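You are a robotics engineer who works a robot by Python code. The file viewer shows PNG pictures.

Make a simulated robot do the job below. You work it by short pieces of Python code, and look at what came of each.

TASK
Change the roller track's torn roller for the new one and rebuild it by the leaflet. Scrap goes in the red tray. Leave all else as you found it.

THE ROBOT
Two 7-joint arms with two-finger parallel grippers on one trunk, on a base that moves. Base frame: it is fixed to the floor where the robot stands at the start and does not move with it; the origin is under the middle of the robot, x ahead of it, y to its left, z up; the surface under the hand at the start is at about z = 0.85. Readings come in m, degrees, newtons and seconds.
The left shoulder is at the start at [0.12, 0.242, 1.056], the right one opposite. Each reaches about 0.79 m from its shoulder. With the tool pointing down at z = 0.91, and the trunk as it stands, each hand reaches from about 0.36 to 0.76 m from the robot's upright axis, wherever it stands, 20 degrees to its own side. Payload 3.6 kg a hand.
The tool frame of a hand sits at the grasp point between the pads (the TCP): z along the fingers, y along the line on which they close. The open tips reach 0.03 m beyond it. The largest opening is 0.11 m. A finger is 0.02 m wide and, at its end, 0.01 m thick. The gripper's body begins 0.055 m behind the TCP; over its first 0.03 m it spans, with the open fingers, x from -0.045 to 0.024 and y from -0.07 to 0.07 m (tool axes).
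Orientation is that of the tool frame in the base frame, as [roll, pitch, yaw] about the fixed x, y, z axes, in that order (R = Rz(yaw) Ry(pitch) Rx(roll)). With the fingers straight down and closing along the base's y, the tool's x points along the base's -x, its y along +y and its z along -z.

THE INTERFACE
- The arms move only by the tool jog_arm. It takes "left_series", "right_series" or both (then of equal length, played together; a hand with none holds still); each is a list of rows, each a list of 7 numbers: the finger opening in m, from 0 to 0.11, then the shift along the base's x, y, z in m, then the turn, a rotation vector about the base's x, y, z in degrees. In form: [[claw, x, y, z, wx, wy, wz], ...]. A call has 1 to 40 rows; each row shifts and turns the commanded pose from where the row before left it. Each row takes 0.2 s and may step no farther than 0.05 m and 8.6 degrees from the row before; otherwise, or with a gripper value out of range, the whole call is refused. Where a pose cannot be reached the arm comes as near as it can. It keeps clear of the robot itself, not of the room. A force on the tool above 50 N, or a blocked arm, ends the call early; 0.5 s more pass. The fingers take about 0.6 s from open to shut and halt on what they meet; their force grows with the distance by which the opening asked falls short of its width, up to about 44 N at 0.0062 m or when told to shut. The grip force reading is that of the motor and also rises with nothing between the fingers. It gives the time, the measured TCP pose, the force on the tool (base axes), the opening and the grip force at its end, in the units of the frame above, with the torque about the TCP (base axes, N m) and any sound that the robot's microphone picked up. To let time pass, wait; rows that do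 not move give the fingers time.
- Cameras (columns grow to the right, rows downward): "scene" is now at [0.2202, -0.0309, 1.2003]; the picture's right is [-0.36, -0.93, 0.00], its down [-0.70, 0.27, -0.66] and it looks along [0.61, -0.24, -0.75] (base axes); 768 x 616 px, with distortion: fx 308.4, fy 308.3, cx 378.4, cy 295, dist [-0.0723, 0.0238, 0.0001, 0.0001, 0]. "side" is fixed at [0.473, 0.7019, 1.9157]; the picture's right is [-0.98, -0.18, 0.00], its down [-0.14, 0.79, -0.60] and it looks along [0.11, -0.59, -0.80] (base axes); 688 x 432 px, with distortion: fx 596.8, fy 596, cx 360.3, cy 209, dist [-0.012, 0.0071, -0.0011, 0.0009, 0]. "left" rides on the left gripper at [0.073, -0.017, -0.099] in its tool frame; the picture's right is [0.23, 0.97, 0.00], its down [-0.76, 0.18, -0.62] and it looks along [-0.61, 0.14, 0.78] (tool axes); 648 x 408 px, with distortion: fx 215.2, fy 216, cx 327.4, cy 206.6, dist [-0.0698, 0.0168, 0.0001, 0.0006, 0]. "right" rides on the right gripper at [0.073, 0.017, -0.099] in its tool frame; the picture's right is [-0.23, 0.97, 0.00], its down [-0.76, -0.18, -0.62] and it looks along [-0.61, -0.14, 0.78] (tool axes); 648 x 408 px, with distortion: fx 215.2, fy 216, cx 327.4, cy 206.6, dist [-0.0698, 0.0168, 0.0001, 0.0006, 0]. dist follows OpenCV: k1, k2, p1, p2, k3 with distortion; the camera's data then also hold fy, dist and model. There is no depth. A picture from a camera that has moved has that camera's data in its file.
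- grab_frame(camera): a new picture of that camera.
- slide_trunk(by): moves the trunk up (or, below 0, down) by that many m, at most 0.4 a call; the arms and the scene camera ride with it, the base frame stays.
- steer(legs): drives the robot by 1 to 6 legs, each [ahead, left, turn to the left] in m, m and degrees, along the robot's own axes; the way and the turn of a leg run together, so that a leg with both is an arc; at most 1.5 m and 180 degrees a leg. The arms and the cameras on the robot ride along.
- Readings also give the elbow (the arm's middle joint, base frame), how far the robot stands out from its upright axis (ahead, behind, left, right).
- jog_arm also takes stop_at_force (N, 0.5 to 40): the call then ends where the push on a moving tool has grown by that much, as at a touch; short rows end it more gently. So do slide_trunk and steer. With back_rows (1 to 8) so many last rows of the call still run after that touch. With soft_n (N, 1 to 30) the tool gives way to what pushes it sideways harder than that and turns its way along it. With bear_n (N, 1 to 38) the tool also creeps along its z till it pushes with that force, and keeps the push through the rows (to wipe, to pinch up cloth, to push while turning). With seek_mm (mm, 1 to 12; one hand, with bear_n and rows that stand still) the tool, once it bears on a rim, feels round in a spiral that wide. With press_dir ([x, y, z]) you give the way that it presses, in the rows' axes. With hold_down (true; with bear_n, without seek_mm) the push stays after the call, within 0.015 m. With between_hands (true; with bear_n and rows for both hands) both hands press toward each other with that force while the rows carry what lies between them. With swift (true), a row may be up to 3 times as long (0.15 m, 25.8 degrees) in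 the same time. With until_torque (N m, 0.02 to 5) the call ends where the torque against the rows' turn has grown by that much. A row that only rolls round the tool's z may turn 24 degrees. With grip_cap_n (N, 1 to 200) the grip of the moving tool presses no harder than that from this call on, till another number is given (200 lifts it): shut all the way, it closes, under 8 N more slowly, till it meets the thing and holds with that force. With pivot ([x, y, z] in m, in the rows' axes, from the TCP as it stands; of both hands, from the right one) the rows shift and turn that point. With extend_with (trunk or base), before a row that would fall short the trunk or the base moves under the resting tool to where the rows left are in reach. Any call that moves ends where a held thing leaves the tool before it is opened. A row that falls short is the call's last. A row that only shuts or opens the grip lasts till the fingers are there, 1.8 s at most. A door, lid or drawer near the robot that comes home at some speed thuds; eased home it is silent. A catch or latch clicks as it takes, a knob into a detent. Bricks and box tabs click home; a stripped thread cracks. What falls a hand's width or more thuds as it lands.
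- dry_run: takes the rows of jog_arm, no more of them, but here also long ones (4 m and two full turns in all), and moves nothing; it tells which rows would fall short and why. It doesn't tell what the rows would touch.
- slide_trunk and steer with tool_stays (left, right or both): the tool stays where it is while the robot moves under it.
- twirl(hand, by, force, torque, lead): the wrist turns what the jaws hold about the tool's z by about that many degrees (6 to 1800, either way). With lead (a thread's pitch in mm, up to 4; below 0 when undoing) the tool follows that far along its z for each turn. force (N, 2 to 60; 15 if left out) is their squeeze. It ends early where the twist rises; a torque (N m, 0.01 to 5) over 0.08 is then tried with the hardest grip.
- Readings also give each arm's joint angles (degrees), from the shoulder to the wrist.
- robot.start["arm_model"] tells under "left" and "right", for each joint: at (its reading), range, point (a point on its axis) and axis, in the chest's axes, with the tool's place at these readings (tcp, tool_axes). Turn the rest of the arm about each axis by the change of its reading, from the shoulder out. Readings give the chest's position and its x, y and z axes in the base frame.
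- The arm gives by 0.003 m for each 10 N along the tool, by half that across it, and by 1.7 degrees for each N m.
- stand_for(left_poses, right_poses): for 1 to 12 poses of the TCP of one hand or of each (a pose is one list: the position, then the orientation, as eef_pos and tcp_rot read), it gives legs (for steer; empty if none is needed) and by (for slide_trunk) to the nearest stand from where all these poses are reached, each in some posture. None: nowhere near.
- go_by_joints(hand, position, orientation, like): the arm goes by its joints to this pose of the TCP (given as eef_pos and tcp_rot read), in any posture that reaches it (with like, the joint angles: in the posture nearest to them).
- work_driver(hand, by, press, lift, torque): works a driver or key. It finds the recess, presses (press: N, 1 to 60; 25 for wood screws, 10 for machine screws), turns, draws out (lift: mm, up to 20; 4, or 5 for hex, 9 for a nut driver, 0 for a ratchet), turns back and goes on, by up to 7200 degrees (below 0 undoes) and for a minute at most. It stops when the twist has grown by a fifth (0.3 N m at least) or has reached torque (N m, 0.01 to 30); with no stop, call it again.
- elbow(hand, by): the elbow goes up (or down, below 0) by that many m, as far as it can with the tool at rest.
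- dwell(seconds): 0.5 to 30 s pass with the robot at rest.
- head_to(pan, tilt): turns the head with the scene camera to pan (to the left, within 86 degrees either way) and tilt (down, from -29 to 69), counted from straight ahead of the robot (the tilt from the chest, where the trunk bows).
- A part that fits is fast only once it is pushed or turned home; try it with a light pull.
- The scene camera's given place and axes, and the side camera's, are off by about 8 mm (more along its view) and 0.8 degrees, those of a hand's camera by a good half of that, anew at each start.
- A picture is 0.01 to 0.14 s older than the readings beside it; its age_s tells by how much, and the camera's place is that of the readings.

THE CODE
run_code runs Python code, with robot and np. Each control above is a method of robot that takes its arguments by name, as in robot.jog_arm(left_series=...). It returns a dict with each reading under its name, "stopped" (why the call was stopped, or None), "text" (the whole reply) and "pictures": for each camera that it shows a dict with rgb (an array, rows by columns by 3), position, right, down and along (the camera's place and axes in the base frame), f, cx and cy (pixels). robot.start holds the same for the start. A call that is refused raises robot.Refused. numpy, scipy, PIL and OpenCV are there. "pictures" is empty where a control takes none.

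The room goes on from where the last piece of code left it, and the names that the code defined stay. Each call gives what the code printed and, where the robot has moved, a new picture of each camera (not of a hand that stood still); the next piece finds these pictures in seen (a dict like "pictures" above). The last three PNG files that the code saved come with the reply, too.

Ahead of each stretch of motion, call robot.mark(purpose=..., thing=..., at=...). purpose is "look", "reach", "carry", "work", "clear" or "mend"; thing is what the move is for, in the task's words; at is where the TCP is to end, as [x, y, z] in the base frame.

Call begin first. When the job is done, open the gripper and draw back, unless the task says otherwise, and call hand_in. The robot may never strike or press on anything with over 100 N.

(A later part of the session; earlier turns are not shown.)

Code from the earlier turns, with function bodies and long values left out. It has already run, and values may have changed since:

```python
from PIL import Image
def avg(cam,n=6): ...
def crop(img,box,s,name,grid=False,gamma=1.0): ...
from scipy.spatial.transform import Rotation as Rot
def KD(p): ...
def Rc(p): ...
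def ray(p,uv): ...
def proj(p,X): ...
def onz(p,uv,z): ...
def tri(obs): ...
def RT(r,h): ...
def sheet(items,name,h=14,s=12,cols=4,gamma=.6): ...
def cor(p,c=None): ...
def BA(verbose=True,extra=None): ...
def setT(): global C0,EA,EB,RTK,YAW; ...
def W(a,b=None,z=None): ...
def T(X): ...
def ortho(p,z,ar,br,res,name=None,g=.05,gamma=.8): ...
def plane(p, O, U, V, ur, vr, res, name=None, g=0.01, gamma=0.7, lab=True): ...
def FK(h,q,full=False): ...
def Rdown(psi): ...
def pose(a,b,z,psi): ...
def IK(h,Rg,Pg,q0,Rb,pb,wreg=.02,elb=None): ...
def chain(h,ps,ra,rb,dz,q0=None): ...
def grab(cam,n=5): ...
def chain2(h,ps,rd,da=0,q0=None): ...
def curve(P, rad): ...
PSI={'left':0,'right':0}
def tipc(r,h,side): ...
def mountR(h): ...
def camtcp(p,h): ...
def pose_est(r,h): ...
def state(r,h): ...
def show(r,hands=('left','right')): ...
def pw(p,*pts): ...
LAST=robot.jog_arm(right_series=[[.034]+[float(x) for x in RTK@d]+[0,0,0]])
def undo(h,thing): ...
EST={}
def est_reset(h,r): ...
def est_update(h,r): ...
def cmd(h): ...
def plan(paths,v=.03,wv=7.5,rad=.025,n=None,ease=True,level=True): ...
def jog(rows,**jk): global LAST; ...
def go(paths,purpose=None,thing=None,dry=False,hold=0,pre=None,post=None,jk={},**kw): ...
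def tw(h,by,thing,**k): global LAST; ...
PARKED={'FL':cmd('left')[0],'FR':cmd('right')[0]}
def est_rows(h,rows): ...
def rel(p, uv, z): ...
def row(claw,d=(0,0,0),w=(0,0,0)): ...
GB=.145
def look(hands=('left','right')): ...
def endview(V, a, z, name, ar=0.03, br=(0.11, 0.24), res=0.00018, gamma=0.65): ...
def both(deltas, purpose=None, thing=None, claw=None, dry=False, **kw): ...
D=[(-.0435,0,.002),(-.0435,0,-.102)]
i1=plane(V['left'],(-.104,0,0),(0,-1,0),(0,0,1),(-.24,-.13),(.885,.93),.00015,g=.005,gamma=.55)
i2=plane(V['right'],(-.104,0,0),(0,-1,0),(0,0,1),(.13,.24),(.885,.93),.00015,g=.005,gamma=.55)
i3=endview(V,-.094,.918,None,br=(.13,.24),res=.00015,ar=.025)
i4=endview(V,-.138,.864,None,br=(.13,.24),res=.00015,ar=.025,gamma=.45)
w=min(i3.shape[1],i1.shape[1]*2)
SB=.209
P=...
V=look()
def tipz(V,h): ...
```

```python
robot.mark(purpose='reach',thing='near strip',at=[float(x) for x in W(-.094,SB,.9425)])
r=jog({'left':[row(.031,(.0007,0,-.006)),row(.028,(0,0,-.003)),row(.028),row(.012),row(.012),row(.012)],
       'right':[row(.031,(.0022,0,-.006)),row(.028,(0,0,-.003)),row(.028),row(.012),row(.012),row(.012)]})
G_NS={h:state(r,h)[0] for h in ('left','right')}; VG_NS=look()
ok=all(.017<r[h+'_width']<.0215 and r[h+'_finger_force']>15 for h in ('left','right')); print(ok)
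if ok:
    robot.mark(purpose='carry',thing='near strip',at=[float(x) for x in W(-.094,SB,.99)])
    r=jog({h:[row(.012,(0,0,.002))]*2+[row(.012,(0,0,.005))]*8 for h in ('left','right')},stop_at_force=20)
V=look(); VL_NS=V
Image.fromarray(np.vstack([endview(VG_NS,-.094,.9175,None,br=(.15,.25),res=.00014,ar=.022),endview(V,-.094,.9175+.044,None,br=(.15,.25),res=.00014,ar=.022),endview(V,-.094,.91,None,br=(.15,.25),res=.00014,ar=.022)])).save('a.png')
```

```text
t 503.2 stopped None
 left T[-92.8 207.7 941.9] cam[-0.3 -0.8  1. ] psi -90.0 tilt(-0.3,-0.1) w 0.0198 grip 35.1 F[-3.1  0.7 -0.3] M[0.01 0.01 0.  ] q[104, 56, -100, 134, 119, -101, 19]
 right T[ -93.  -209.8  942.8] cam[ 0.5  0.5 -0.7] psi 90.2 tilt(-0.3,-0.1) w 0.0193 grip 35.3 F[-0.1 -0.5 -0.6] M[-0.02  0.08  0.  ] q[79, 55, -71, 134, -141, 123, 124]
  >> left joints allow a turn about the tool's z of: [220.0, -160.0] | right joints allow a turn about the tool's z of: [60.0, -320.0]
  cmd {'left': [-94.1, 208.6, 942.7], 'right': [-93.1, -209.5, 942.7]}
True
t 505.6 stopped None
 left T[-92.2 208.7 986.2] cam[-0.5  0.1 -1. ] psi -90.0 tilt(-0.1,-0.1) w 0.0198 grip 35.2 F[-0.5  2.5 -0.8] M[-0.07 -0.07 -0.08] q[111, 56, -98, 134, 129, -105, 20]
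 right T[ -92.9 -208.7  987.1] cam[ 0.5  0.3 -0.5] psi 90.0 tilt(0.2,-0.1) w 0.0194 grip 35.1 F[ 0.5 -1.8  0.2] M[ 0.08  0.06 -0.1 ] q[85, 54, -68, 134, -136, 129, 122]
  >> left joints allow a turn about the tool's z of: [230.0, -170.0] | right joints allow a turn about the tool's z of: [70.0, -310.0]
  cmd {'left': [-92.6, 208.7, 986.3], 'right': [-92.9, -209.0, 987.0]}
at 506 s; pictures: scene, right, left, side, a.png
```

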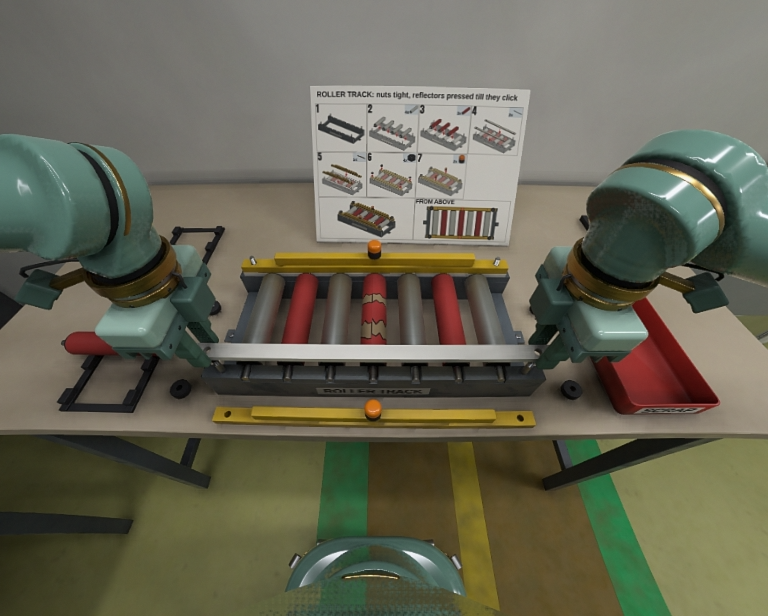

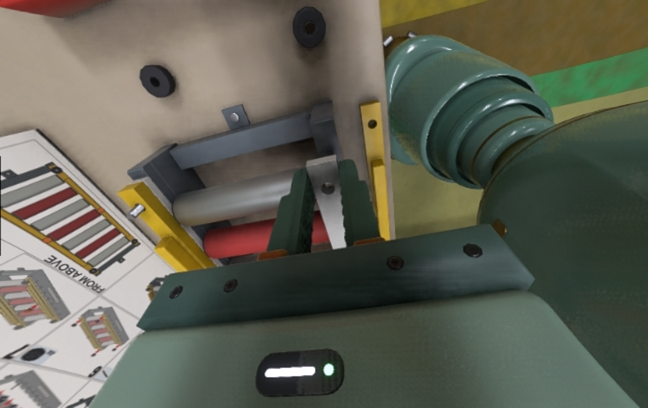

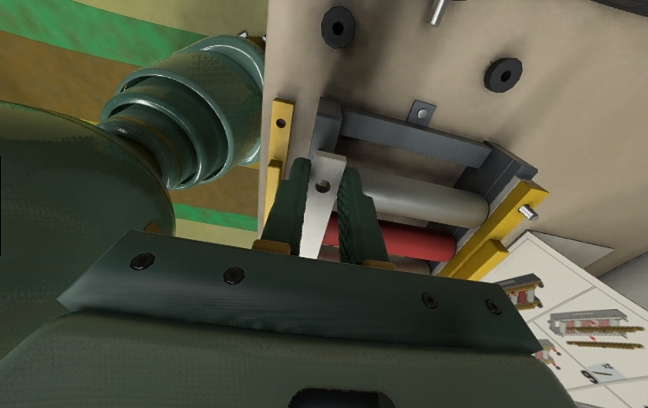

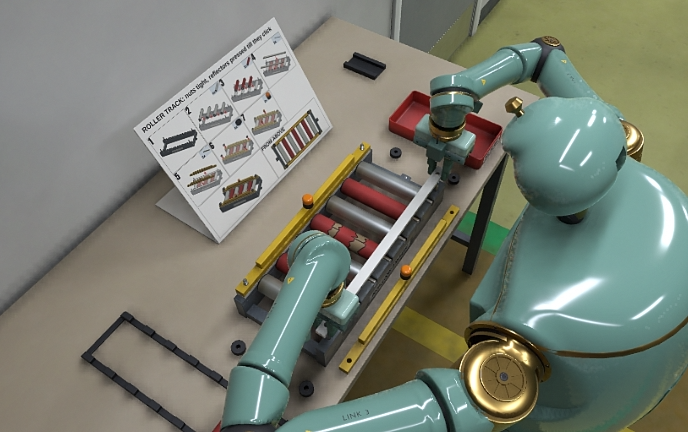

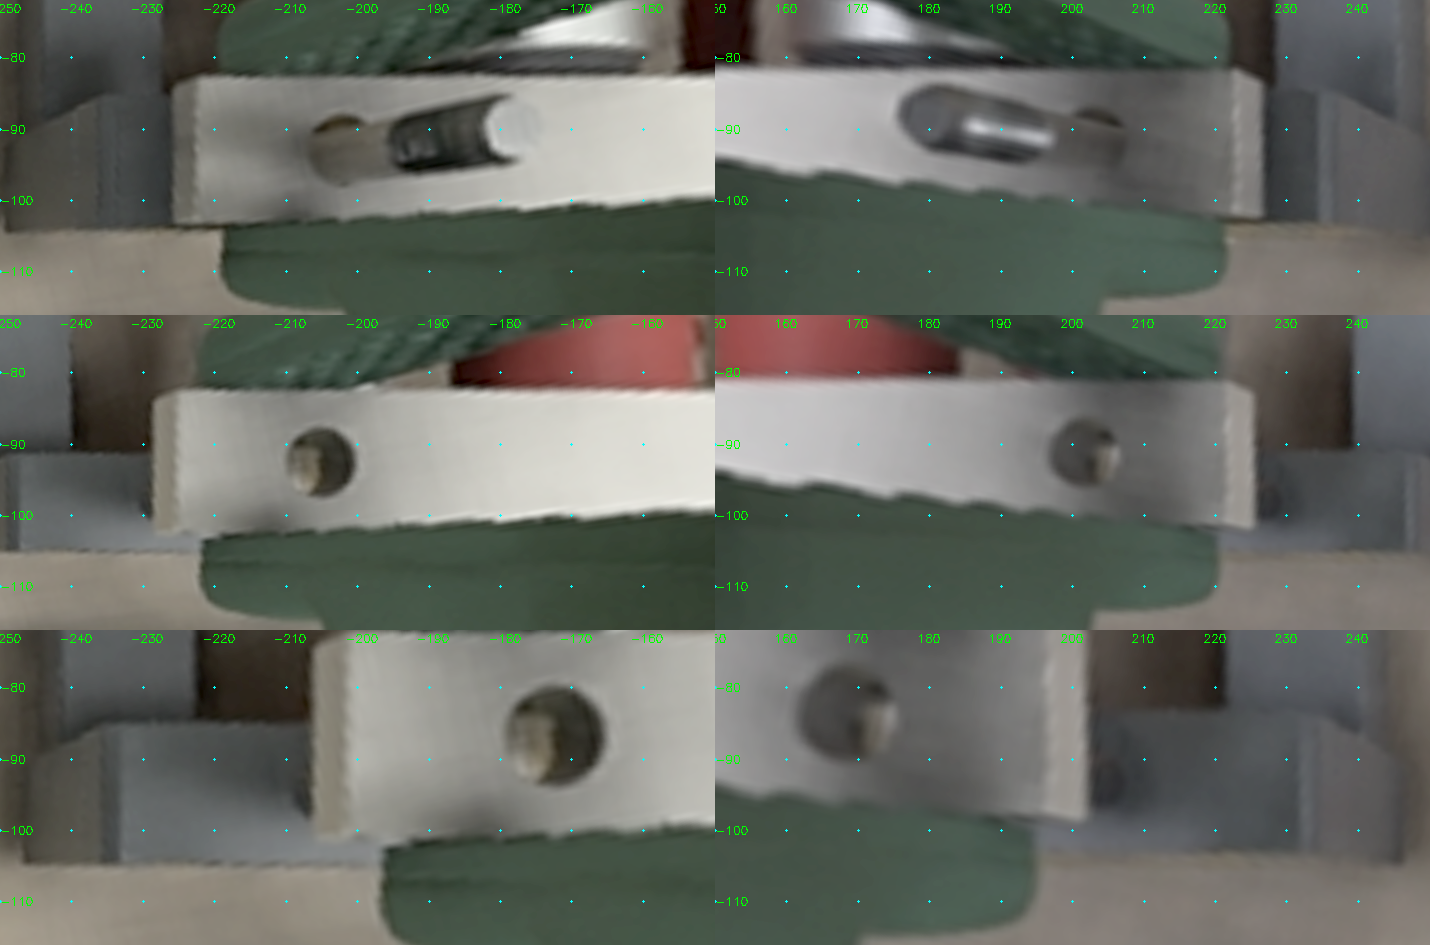

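```python
a0=(cmd('left')[0][0]+cmd('right')[0][0])/2; z0=(cmd('left')[0][2]+cmd('right')[0][2])/2
D=[(.03,0,1.035-z0),(.19-a0,0,1.04-z0),(.19-a0,0,.889-z0)]
q=both(D,dry=True,v=.028,rad=.035)
if 'every row' in q['text']:
    r=both(D,'carry','near strip',v=.028,rad=.035)
    r=both([(0,0,-.011)],v=.002,ease=False,jk=dict(stop_at_force=5))
```

```text
18 rows: every row is in reach
t 509.7 stopped None
 left T[190.6 207.3 888.3] cam[0.3 0.  0.5] psi -90.0 tilt(-0.1,-0.2) w 0.0198 grip 36.0 F[ 0.9  0.9 -1.5] M[-0.01 -0.05 -0.03] q[92, 18, -88, 45, 116, -101, -32]
 right T[ 190.3 -209.5  891.5] cam[0.1 0.2 0.4] psi 90.4 tilt(0.0,-0.1) w 0.0194 grip 35.4 F[ 0.7  0.2 -0.2] M[-0.05  0.01  0.06] q[89, 19, -80, 46, -136, 106, 83]
  >> left joints allow a turn about the tool's z of: [140.0, -220.0] | right joints allow a turn about the tool's z of: [100.0, -260.0]
  cmd {'left': [190.5, 207.6, 888.4], 'right': [190.2, -209.4, 891.1]}
t 511.7 stopped stopped in row 6 (left hand): the force on the tool changed by as much as was asked; the commanded pose now lies on the row's line, as far along as the tool got
 left T[192.1 207.9 881. ] cam[-0.1  0.6 -0.8] psi -90.1 tilt(-0.0,0.1) w 0.0198 grip 36.0 F[0.5 0.  2.7] M[-0.06 -0.01  0.  ] q[91, 17, -88, 43, 115, -100, -33]
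 right T[ 190.5 -209.5  879.7] cam[ 0.2  0.6 -0. ] psi 90.2 tilt(0.0,0.4) w 0.0194 grip 35.5 F[-0.7  0.6 -0.5] M[ 0.04 -0.   -0.02] q[88, 18, -79, 45, -136, 104, 83]
  >> left joints allow a turn about the tool's z of: [140.0, -210.0] | right joints allow a turn about the tool's z of: [100.0, -260.0] | stopped in row 6 (left hand): the force on the tool changed by as much as was asked; the commanded pose now lies on the row's line, as far along as the tool got
  cmd {'left': [190.5, 207.6, 881.0], 'right': [190.2, -209.4, 879.7]}
at 512 s; pictures: scene, right, left, side
```

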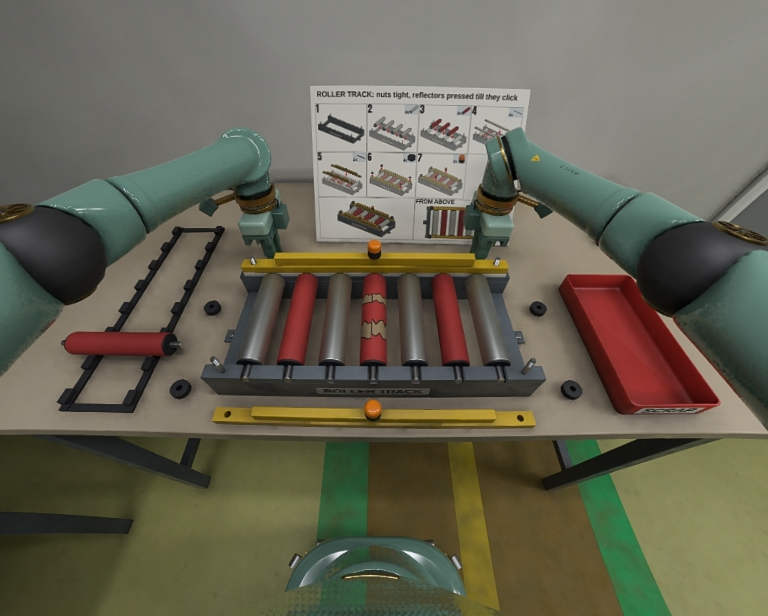

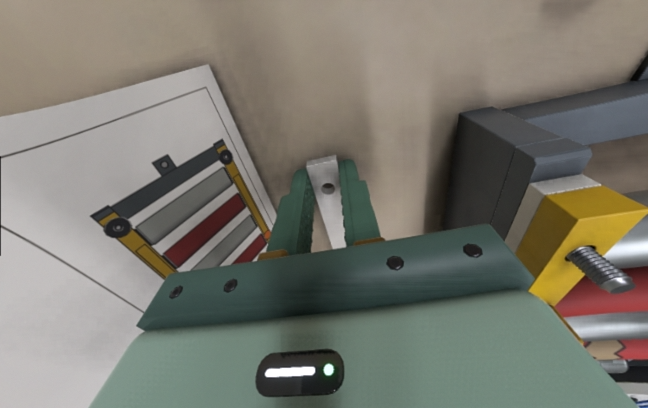

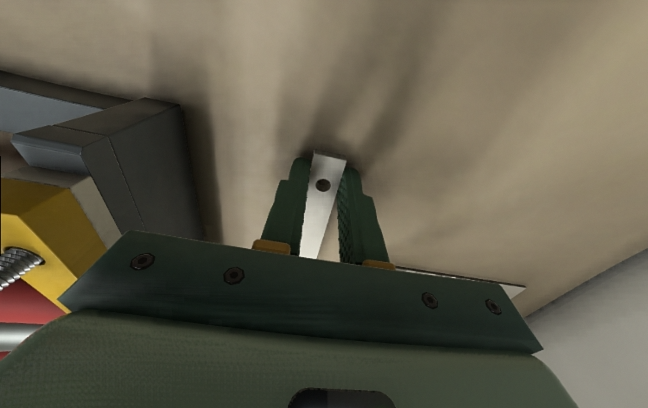

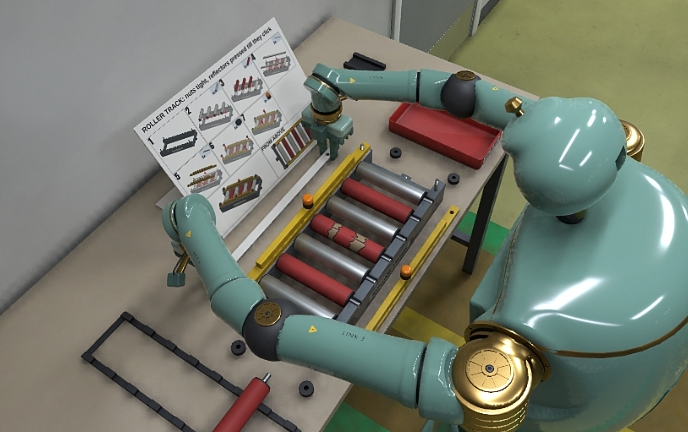

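```python
def est_update(h,r):
    p,psi,R=state(r,h); e=EST[h]
    F=np.array(r[h+'_contact_force'])@RTK
    if np.linalg.norm(F)>2.8: return
    k=e['v']/(e['v']+.9**2); e['p']=e['p']+k*(p-e['p']); e['v']=(1-k)*e['v']
    kr=e['vr']/(e['vr']+.17**2); d=Rot.from_matrix(R@e['R'].T).as_rotvec(); e['R']=Rot.from_rotvec(kr*d).as_matrix()@e['R']; e['vr']*=1-kr
def est_rows(h,rows):
    e=EST[h]; L=0
    for x in rows:
        e['p']=e['p']+np.array(x[1:4])@RTK; e['R']=Rot.from_rotvec(x[4:7],degrees=True).as_matrix()@e['R']; L+=np.linalg.norm(x[1:4])
    e['v']=e['v']+.15**2+.5**2*min(1,L/.1); e['vr']+=.02**2+.08**2*min(1,L/.1)
EST['right']['p'][2]=.881;EST['right']['v'][2]=1;EST['left']['v'][2]=1
PARKED['stripN']={h:cmd(h)[0] for h in ('left','right')}; VP_NS=look()
robot.mark(purpose='clear',thing='near strip',at=[float(x) for x in W(.19,SB,.93)])
r=jog({h:[row(.03),row(.03),row(.03,(0,0,.008)),row(.03,(0,0,.02)),row(.03,(0,0,.025))] for h in ('left','right')})
P={'left':[(.185,SB-.003,1.005,-90,.03),(.094,GB,1.01,-90,.03),(.094,GB,.9665,-90,.03)],
   'right':[(.185,-SB+.003,1.005,-270,.03),(.094,-GB,1.01,-270,.03),(.094,-GB,.9665,-270,.03)]}
r=go(P,'reach','far rail',v=.028,rad=.025)
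V=look(); print(tipz(V,'left'),tipz(V,'right'))
Image.fromarray(np.vstack([endview(V,.094,z,None) for z in (.9505,tipz(V,'left'),.932)])).save('a.png')
```

```text
t 513.4 stopped None
 left T[189.7 207.4 934.1] cam[-0.1  0.2  0.1] psi -90.2 tilt(-0.1,-0.3) w 0.0298 grip 0.1 F[ 0.4 -0.1 -0.3] M[-0.04  0.02  0.03] q[96, 20, -87, 48, 120, -107, -28]
 right T[ 190.3 -211.6  930.7] cam[ 0.  -0.5 -0.4] psi 90.2 tilt(-0.0,-0.2) w 0.0294 grip 0.0 F[ 0.2  0.5 -0.3] M[-0.03 -0.01  0.04] q[93, 20, -81, 48, -135, 110, 82]
  >> left joints allow a turn about the tool's z of: [150.0, -210.0] | right joints allow a turn about the tool's z of: [100.0, -260.0]
  cmd {'left': [190.2, 207.5, 934.1], 'right': [190.3, -210.3, 932.1]}
t 515.6 stopped None
 left T[ 95.9 147.3 967. ] cam[ 0.5  0.4 -0.4] psi -89.7 tilt(-0.0,-0.2) w 0.0298 grip 0.1 F[ 0.4 -0.   0.8] M[ 0.01 -0.04 -0.03] q[101, 29, -91, 84, 126, -108, 0]
 right T[  94.4 -146.3  969. ] cam[ 0.  -0.  -0.8] psi 89.8 tilt(-0.1,0.2) w 0.0294 grip 0.1 F[-0.3 -0.7 -0.1] M[-0.02  0.02  0.  ] q[93, 28, -79, 84, -137, 119, 105]
  >> left joints allow a turn about the tool's z of: [200.0, -200.0] | right joints allow a turn about the tool's z of: [80.0, -290.0]
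  cmd {'left': [94.8, 146.0, 966.7], 'right': [94.2, -145.6, 967.7]}
0.9366177766438933 0.9381061993979924
at 516 s; pictures: scene, right, left, side, a.png
```

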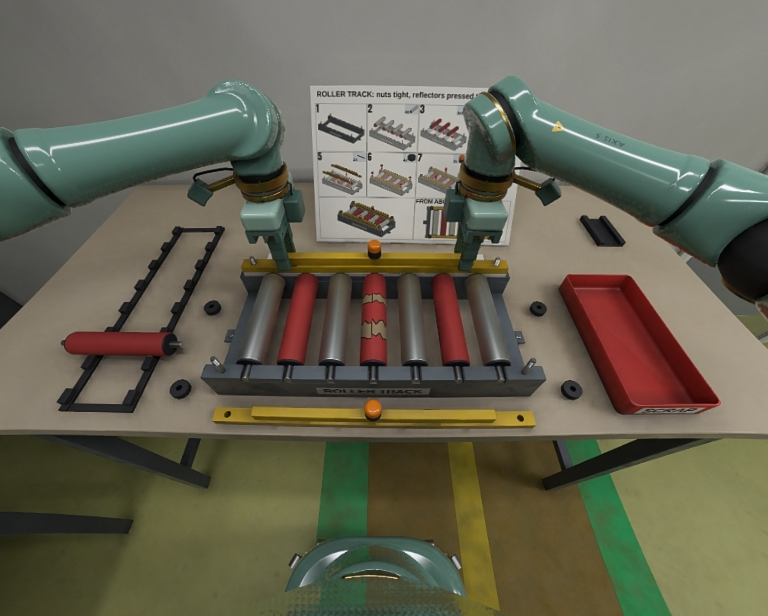

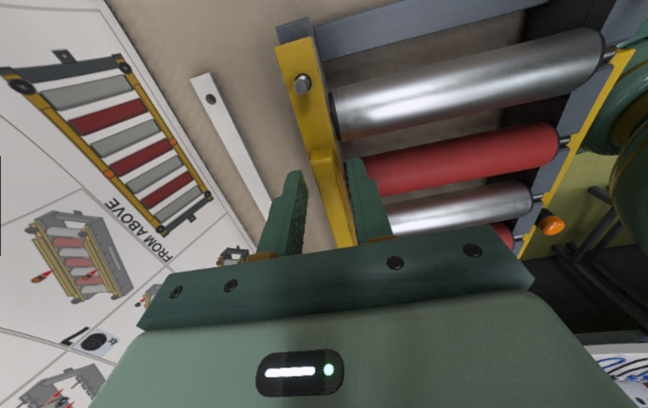

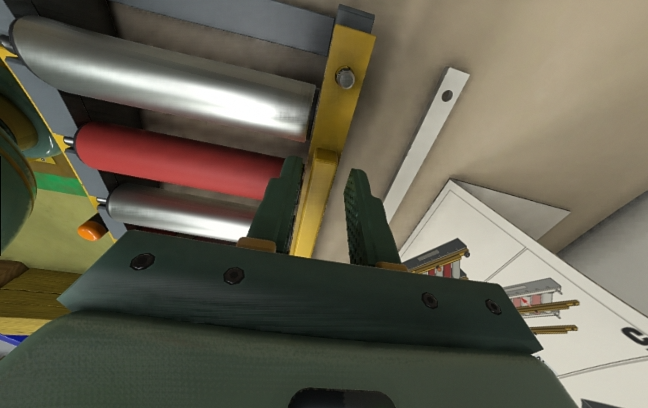

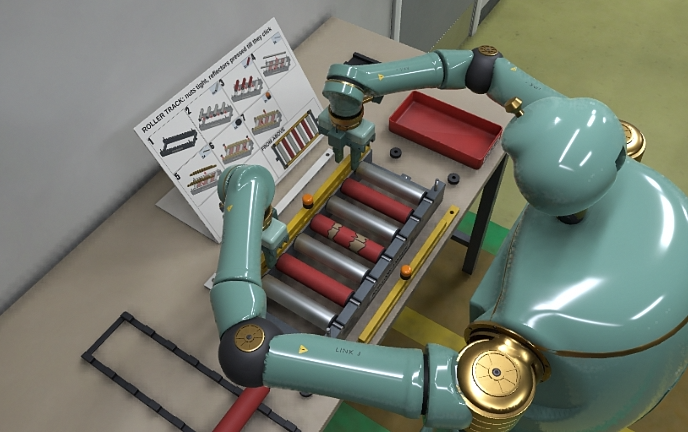

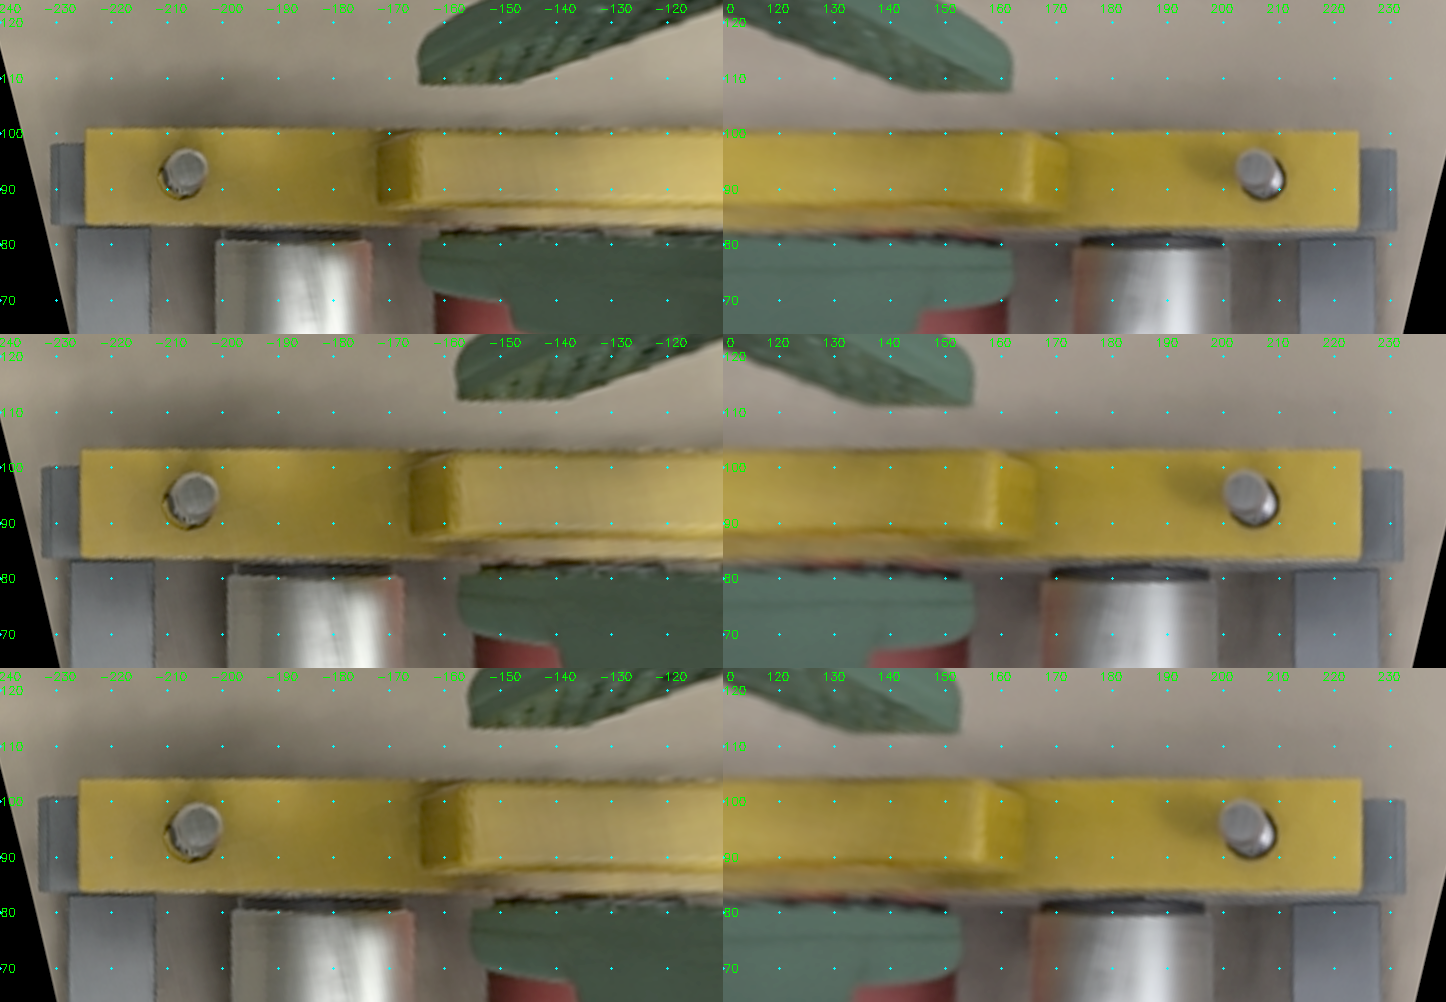

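```python
robot.mark(purpose='reach',thing='far rail',at=[float(x) for x in W(.094,GB,.9665)])
r=jog({'left':[row(.024,(-.0025,0,0)),row(.022),row(.006),row(.006),row(.006)],'right':[row(.024,(-.0017,0,-.001)),row(.022),row(.006),row(.006),row(.006)]})
G_FR={h:cmd(h)[0] for h in ('left','right')}; VG_FR=look()
ok=all(.011<r[h+'_width']<.016 and r[h+'_finger_force']>15 for h in ('left','right')); print(ok)
if ok:
    robot.mark(purpose='carry',thing='far rail',at=[float(x) for x in W(.14,GB,.90)])
    r=jog({h:[row(.006,(0,0,.002))]*2+[row(.006,(0,0,.005))]*7 for h in ('left','right')},stop_at_force=15)
    VL_FR=look()
    if not r['stopped']:
        D=[(.047,0,.002),(.047,0,-.100)]
        r=both(D,v=.02,rad=.012)
        r=both([(0,0,-.012)],v=.002,ease=False,jk=dict(stop_at_force=6))
    Image.fromarray(np.vstack([endview(VG_FR,.094,.932,None),endview(VL_FR,.094,.947,None),endview(VL_FR,.094,.971,None)])).save('a.png')
```

```text
t 517.0 stopped None
 left T[ 94.2 146.3 965.9] cam[ 0.2 -0.4 -0.2] psi -89.8 tilt(0.0,0.1) w 0.0134 grip 36.0 F[0.3 0.5 2.1] M[ 0.02 -0.04 -0.06] q[101, 29, -91, 85, 126, -108, 1]
 right T[  93.1 -144.7  966.7] cam[ 0.8 -0.5 -0.5] psi 89.9 tilt(-0.2,0.2) w 0.0136 grip 35.7 F[ 0.8  0.4 -0.4] M[-0.01 -0.03  0.06] q[93, 28, -79, 85, -137, 119, 105]
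  >> left joints allow a turn about the tool's z of: [200.0, -200.0] | right joints allow a turn about the tool's z of: [80.0, -290.0]
  cmd {'left': [92.9, 146.1, 966.5], 'right': [92.7, -145.3, 966.7]}
True
t 519.2 stopped None
 left T[  93.1  145.2 1004.5] cam[ 0.3 -0.9 -0.2] psi -89.8 tilt(-0.1,0.2) w 0.0134 grip 36.5 F[ 0.1  1.6 -1.2] M[ 0.06 -0.03 -0.07] q[106, 29, -91, 84, 132, -112, 3]
 right T[  93.3 -145.  1005.1] cam[ 0.5  0.4 -0.7] psi 89.9 tilt(-0.2,0.3) w 0.0136 grip 36.1 F[-0.8 -0.9 -0.7] M[0.02 0.02 0.11] q[98, 28, -79, 85, -135, 123, 103]
  >> left joints allow a turn about the tool's z of: [200.0, -200.0] | right joints allow a turn about the tool's z of: [80.0, -280.0]
  cmd {'left': [93.0, 145.8, 1005.2], 'right': [92.9, -145.2, 1005.5]}
t 521.5 stopped None
 left T[140.5 148.2 905.7] cam[-0.6  0.3 -0.4] psi -90.1 tilt(0.2,0.4) w 0.0134 grip 36.6 F[-1.4  0.5 -3.9] M[ 0.13 -0.1  -0.27] q[93, 22, -89, 67, 117, -104, -12]
 right T[ 139.4 -143.2  904.7] cam[ 0.6  0.4 -0.4] psi 89.8 tilt(-0.1,0.6) w 0.0136 grip 36.6 F[ 1.1 -1.5 -0.5] M[0.24 0.09 0.01] q[87, 21, -78, 67, -139, 111, 99]
  >> left joints allow a turn about the tool's z of: [170.0, -210.0] | right joints allow a turn about the tool's z of: [80.0, -280.0]
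  cmd {'left': [140.0, 145.8, 905.2], 'right': [139.7, -144.4, 905.2]}
t 523.4 stopped stopped in row 6 (left hand): the force on the tool changed by as much as was asked; the commanded pose now lies on the row's line, as far along as the tool got
 left T[141.1 146.5 897. ] cam[ 0.2 -0.4 -0.2] psi -89.9 tilt(0.0,0.0) w 0.0134 grip 36.0 F[-0.3  2.7 -1.2] M[-0.07 -0.01 -0.12] q[92, 22, -89, 66, 116, -102, -13]
 right T[ 140.7 -144.4  897.8] cam[ 0.3  0.5 -0.3] psi 89.9 tilt(-0.0,0.3) w 0.0136 grip 36.6 F[ 0.6 -2.3  1.6] M[-0.05  0.05  0.03] q[86, 21, -79, 67, -140, 110, 99]
  >> left joints allow a turn about the tool's z of: [160.0, -210.0] | right joints allow a turn about the tool's z of: [80.0, -280.0] | stopped in row 6 (left hand): the force on the tool changed by as much as was asked; the commanded pose now lies on the row's line, as far along as the tool got
  cmd {'left': [140.0, 145.8, 897.0], 'right': [139.7, -144.4, 897.8]}
at 523 s; pictures: scene, right, left, side, a.png
```

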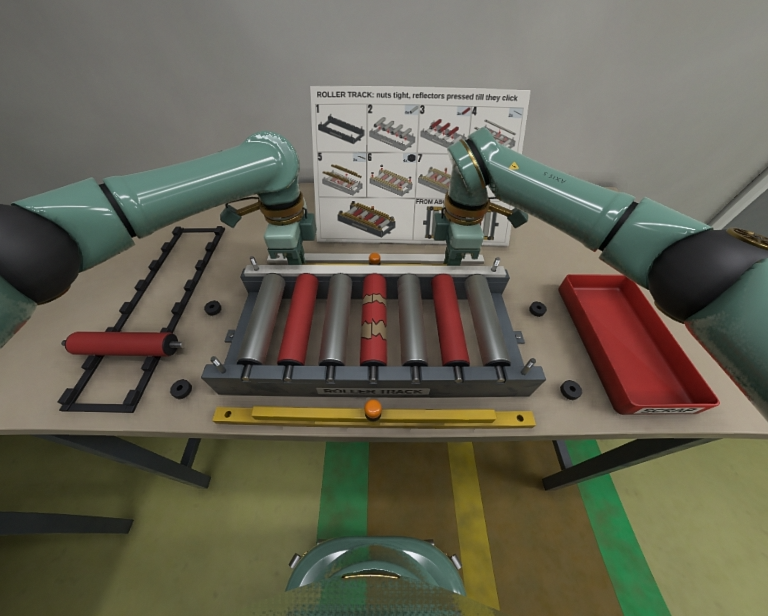

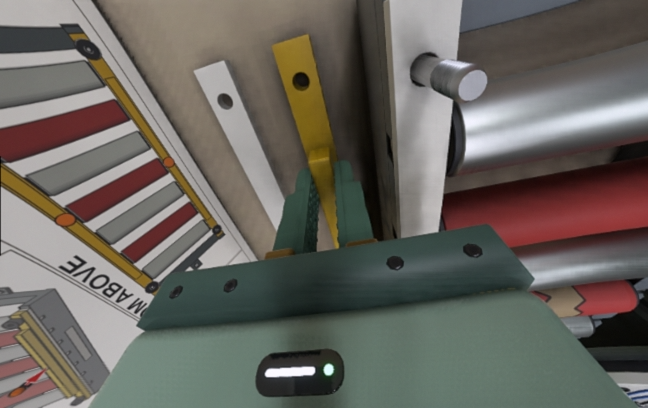

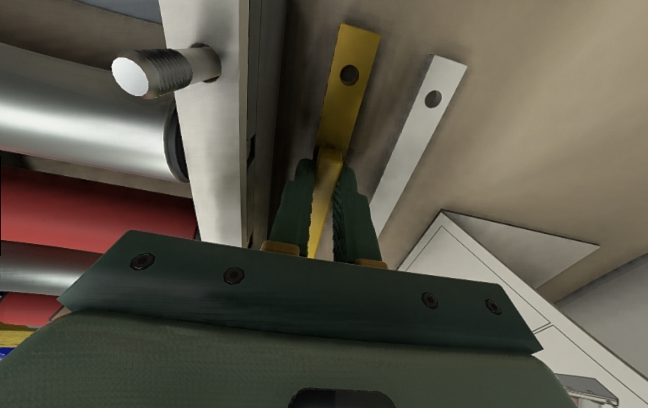

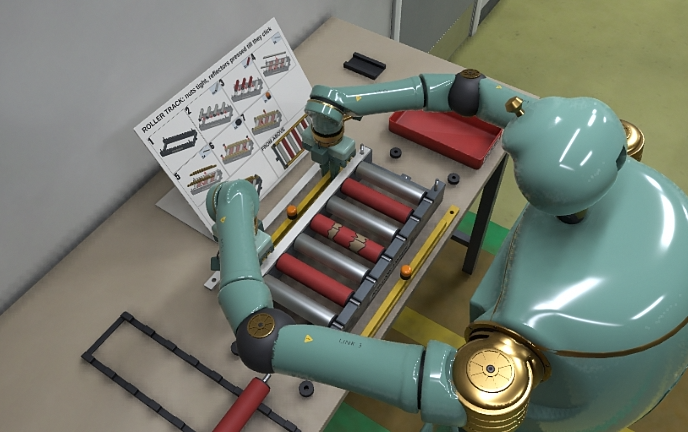

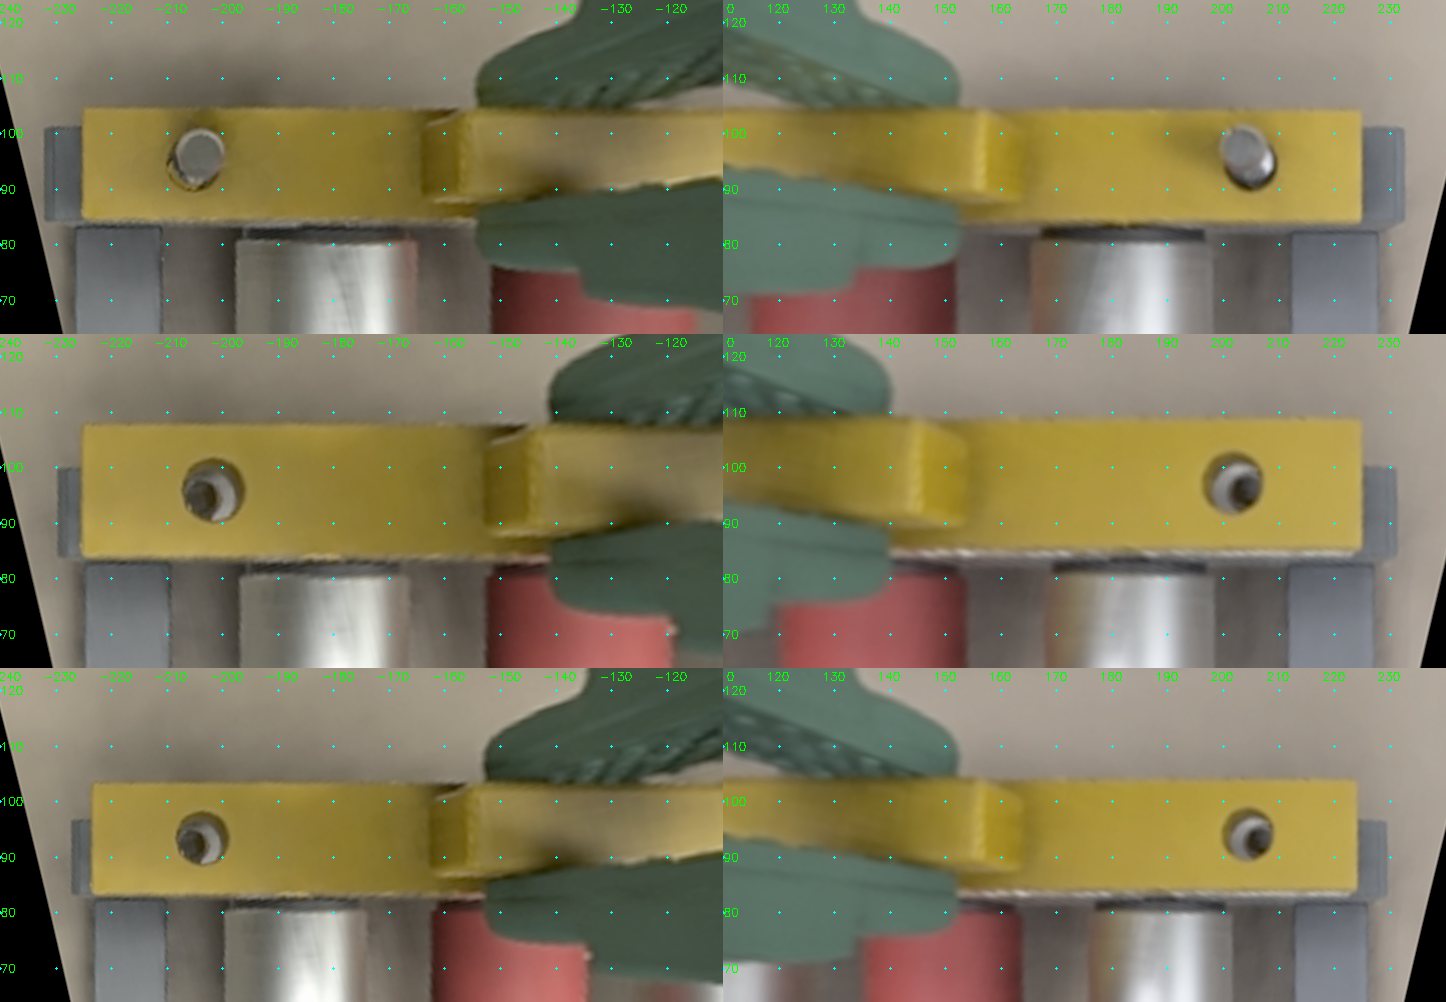

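```python
PARKED['railF']={h:cmd(h)[0] for h in ('left','right')}
robot.mark(purpose='clear',thing='far rail',at=[float(x) for x in W(.14,GB,.95)])
r=jog({h:[row(.024),row(.024),row(.024,(0,0,.006)),row(.024,(0,0,.02)),row(.024,(0,0,.025))] for h in ('left','right')})
P={'left':[(.138,GB+.005,.998,-90,.028),(.094,SB,1.003,-90,.036),(.094,SB,.953,-90,.036)],
   'right':[(.138,-GB-.005,.998,-270,.028),(.093,-SB,1.003,-270,.036),(.093,-SB,.953,-270,.036)]}
r=go(P,'reach','far strip',v=.025,rad=.02)
V=look()
Image.fromarray(np.vstack([endview(V,.094,.9175,None,br=(.15,.25),res=.00014),endview(V,.094,tipz(V,'left'),None,br=(.15,.25),res=.00014)])).save('a.png'); print(tipz(V,'left'),tipz(V,'right'))
```

```text
t 525.3 stopped None
 left T[139.3 147.3 943.2] cam[ 0.1 -1.  -0.4] psi -90.0 tilt(-0.1,-0.1) w 0.0233 grip 0.1 F[ 0.   0.8 -0.5] M[-0.04 -0.01 -0.01] q[97, 22, -89, 69, 122, -108, -9]
 right T[ 138.6 -144.8  947. ] cam[ 1.  -0.5 -0.6] psi 89.9 tilt(-0.1,0.3) w 0.0236 grip 0.0 F[-0.1 -0.7 -0.3] M[ 0.03  0.   -0.02] q[92, 22, -79, 69, -138, 116, 98]
  >> left joints allow a turn about the tool's z of: [180.0, -210.0] | right joints allow a turn about the tool's z of: [80.0, -280.0]
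  cmd {'left': [139.7, 146.5, 946.2], 'right': [139.3, -144.6, 948.1]}
t 527.3 stopped None
 left T[ 94.3 208.7 955.1] cam[-0.  -0.4 -0.2] psi -89.9 tilt(-0.2,-0.1) w 0.0356 grip 0.0 F[ 0.4 -0.2  0.2] M[ 0.02 -0.01  0.02] q[97, 38, -88, 87, 124, -110, -5]
 right T[  92.3 -208.1  953.2] cam[ 0.9 -0.2 -0.2] psi 89.9 tilt(0.1,-0.3) w 0.0356 grip 0.0 F[-0.9  0.3  0.2] M[ 0.01 -0.04 -0.02] q[91, 37, -79, 88, -137, 117, 100]
  >> left joints allow a turn about the tool's z of: [190.0, -200.0] | right joints allow a turn about the tool's z of: [80.0, -280.0]
  cmd {'left': [94.1, 208.9, 953.9], 'right': [92.7, -208.6, 953.1]}
0.9248391964380637 0.9230290245843173
at 527 s; pictures: scene, right, left, side, a.png
```

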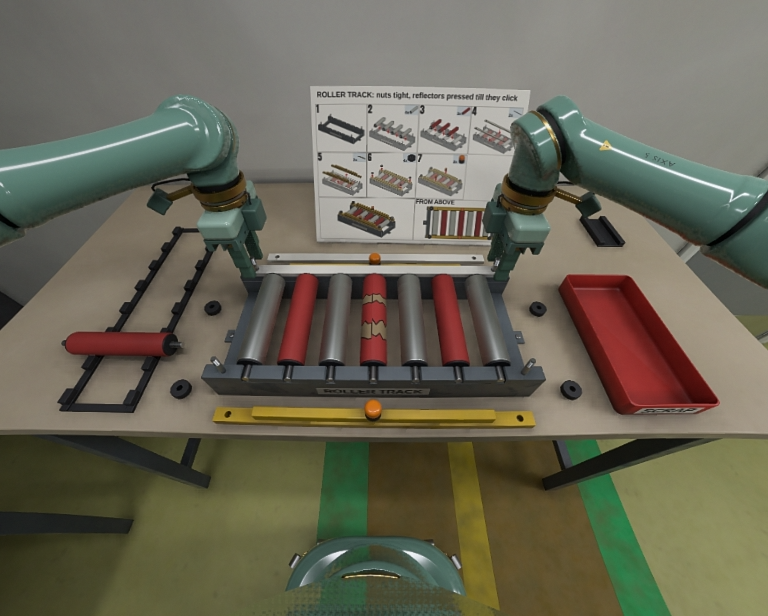

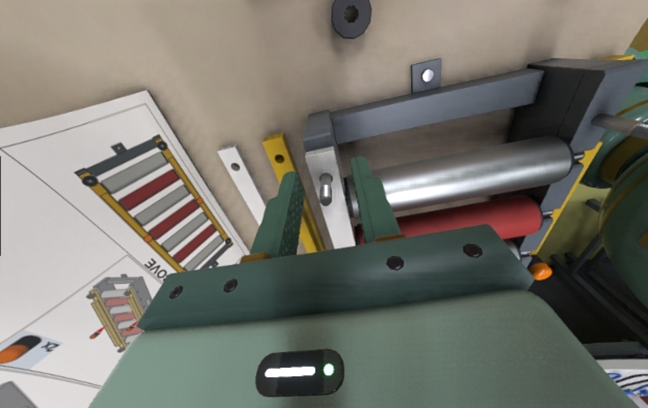

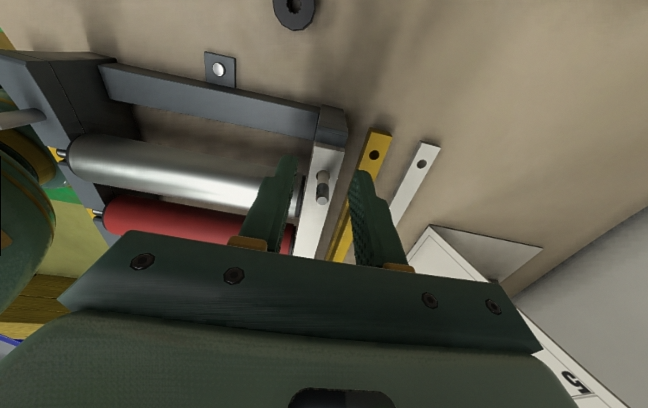

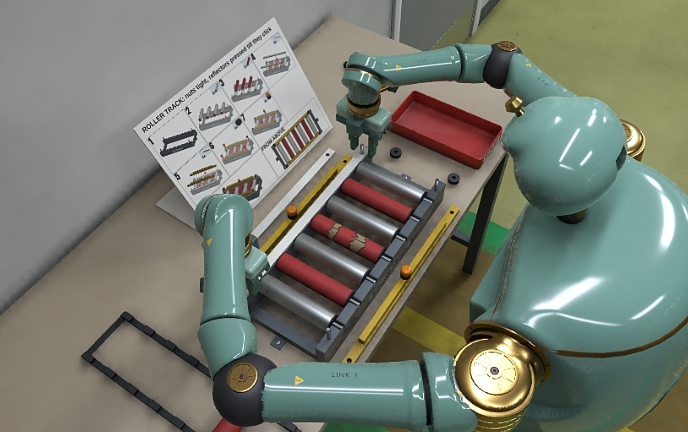

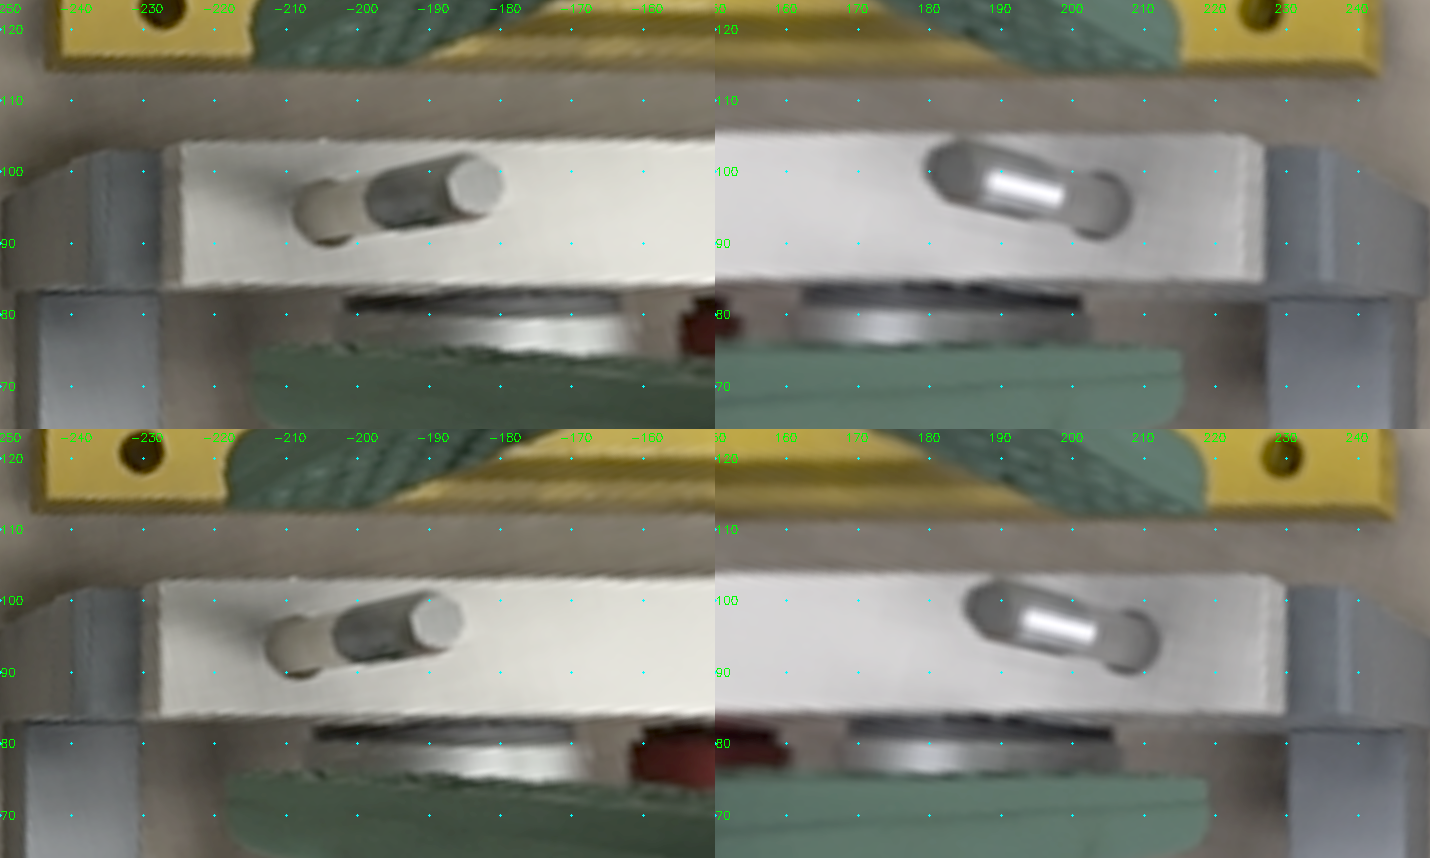

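```python
robot.mark(purpose='reach',thing='far strip',at=[float(x) for x in W(.094,SB,.9425)])
r=jog({'left':[row(.031,(0,0,-.008)),row(.028,(0,0,-.0037)),row(.028),row(.012),row(.012),row(.012)],
       'right':[row(.031,(.0012,0,-.0075)),row(.028,(0,0,-.0032)),row(.028),row(.012),row(.012),row(.012)]})
G_FS={h:cmd(h)[0] for h in ('left','right')}; VG_FS=look()
ok=all(.017<r[h+'_width']<.0215 and r[h+'_finger_force']>15 for h in ('left','right')); print(ok)
if ok:
    robot.mark(purpose='carry',thing='far strip',at=[float(x) for x in W(.19,SB,.89)])
    r=jog({h:[row(.012,(0,0,.002))]*2+[row(.012,(0,0,.005))]*8 for h in ('left','right')},stop_at_force=20)
V=look(); VL_FS=V
Image.fromarray(np.vstack([endview(VG_FS,.094,.9175,None,br=(.15,.25),res=.00014,ar=.022),endview(V,.094,.9175+.044,None,br=(.15,.25),res=.00014,ar=.022),endview(V,.094,.91,None,br=(.15,.25),res=.00014,ar=.022),endview(V,.19,.8575,None,br=(.15,.25),res=.00014,ar=.022)])).save('a.png')
```

```text
t 528.8 stopped None
 left T[ 93.3 207.3 942.2] cam[ 0.2  0.3 -0.1] psi -90.0 tilt(0.2,-0.1) w 0.0195 grip 35.9 F[-0.2 -0.8  0.8] M[-0.03 -0.05 -0.05] q[96, 37, -88, 87, 121, -108, -6]
 right T[  94.4 -209.9  941.3] cam[ 0.5 -0.8  0.4] psi 89.9 tilt(0.0,-0.3) w 0.0196 grip 36.5 F[0.9 0.2 0.6] M[ 0.01 -0.02  0.  ] q[90, 37, -79, 87, -137, 116, 100]
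  >> left joints allow a turn about the tool's z of: [190.0, -200.0] | right joints allow a turn about the tool's z of: [80.0, -280.0]
  cmd {'left': [93.8, 208.3, 942.2], 'right': [94.1, -209.0, 942.0]}
True
t 531.2 stopped None
 left T[ 93.6 208.2 985.6] cam[-0.   0.2  0.4] psi -89.9 tilt(0.3,-0.1) w 0.0195 grip 36.1 F[ 0.5 -2.9  0.3] M[ 0.01 -0.04  0.03] q[101, 38, -88, 88, 128, -112, -3]
 right T[  94.6 -208.3  987. ] cam[ 0.  -0.2 -0.5] psi 90.1 tilt(0.0,-0.4) w 0.0196 grip 35.7 F[ 0.4  2.3 -1.4] M[-0.07  0.04  0.05] q[96, 37, -80, 87, -136, 121, 98]
  >> left joints allow a turn about the tool's z of: [200.0, -200.0] | right joints allow a turn about the tool's z of: [90.0, -280.0]
  cmd {'left': [93.8, 208.3, 986.2], 'right': [94.2, -208.8, 986.4]}
at 531 s; pictures: scene, right, left, side, a.png
```

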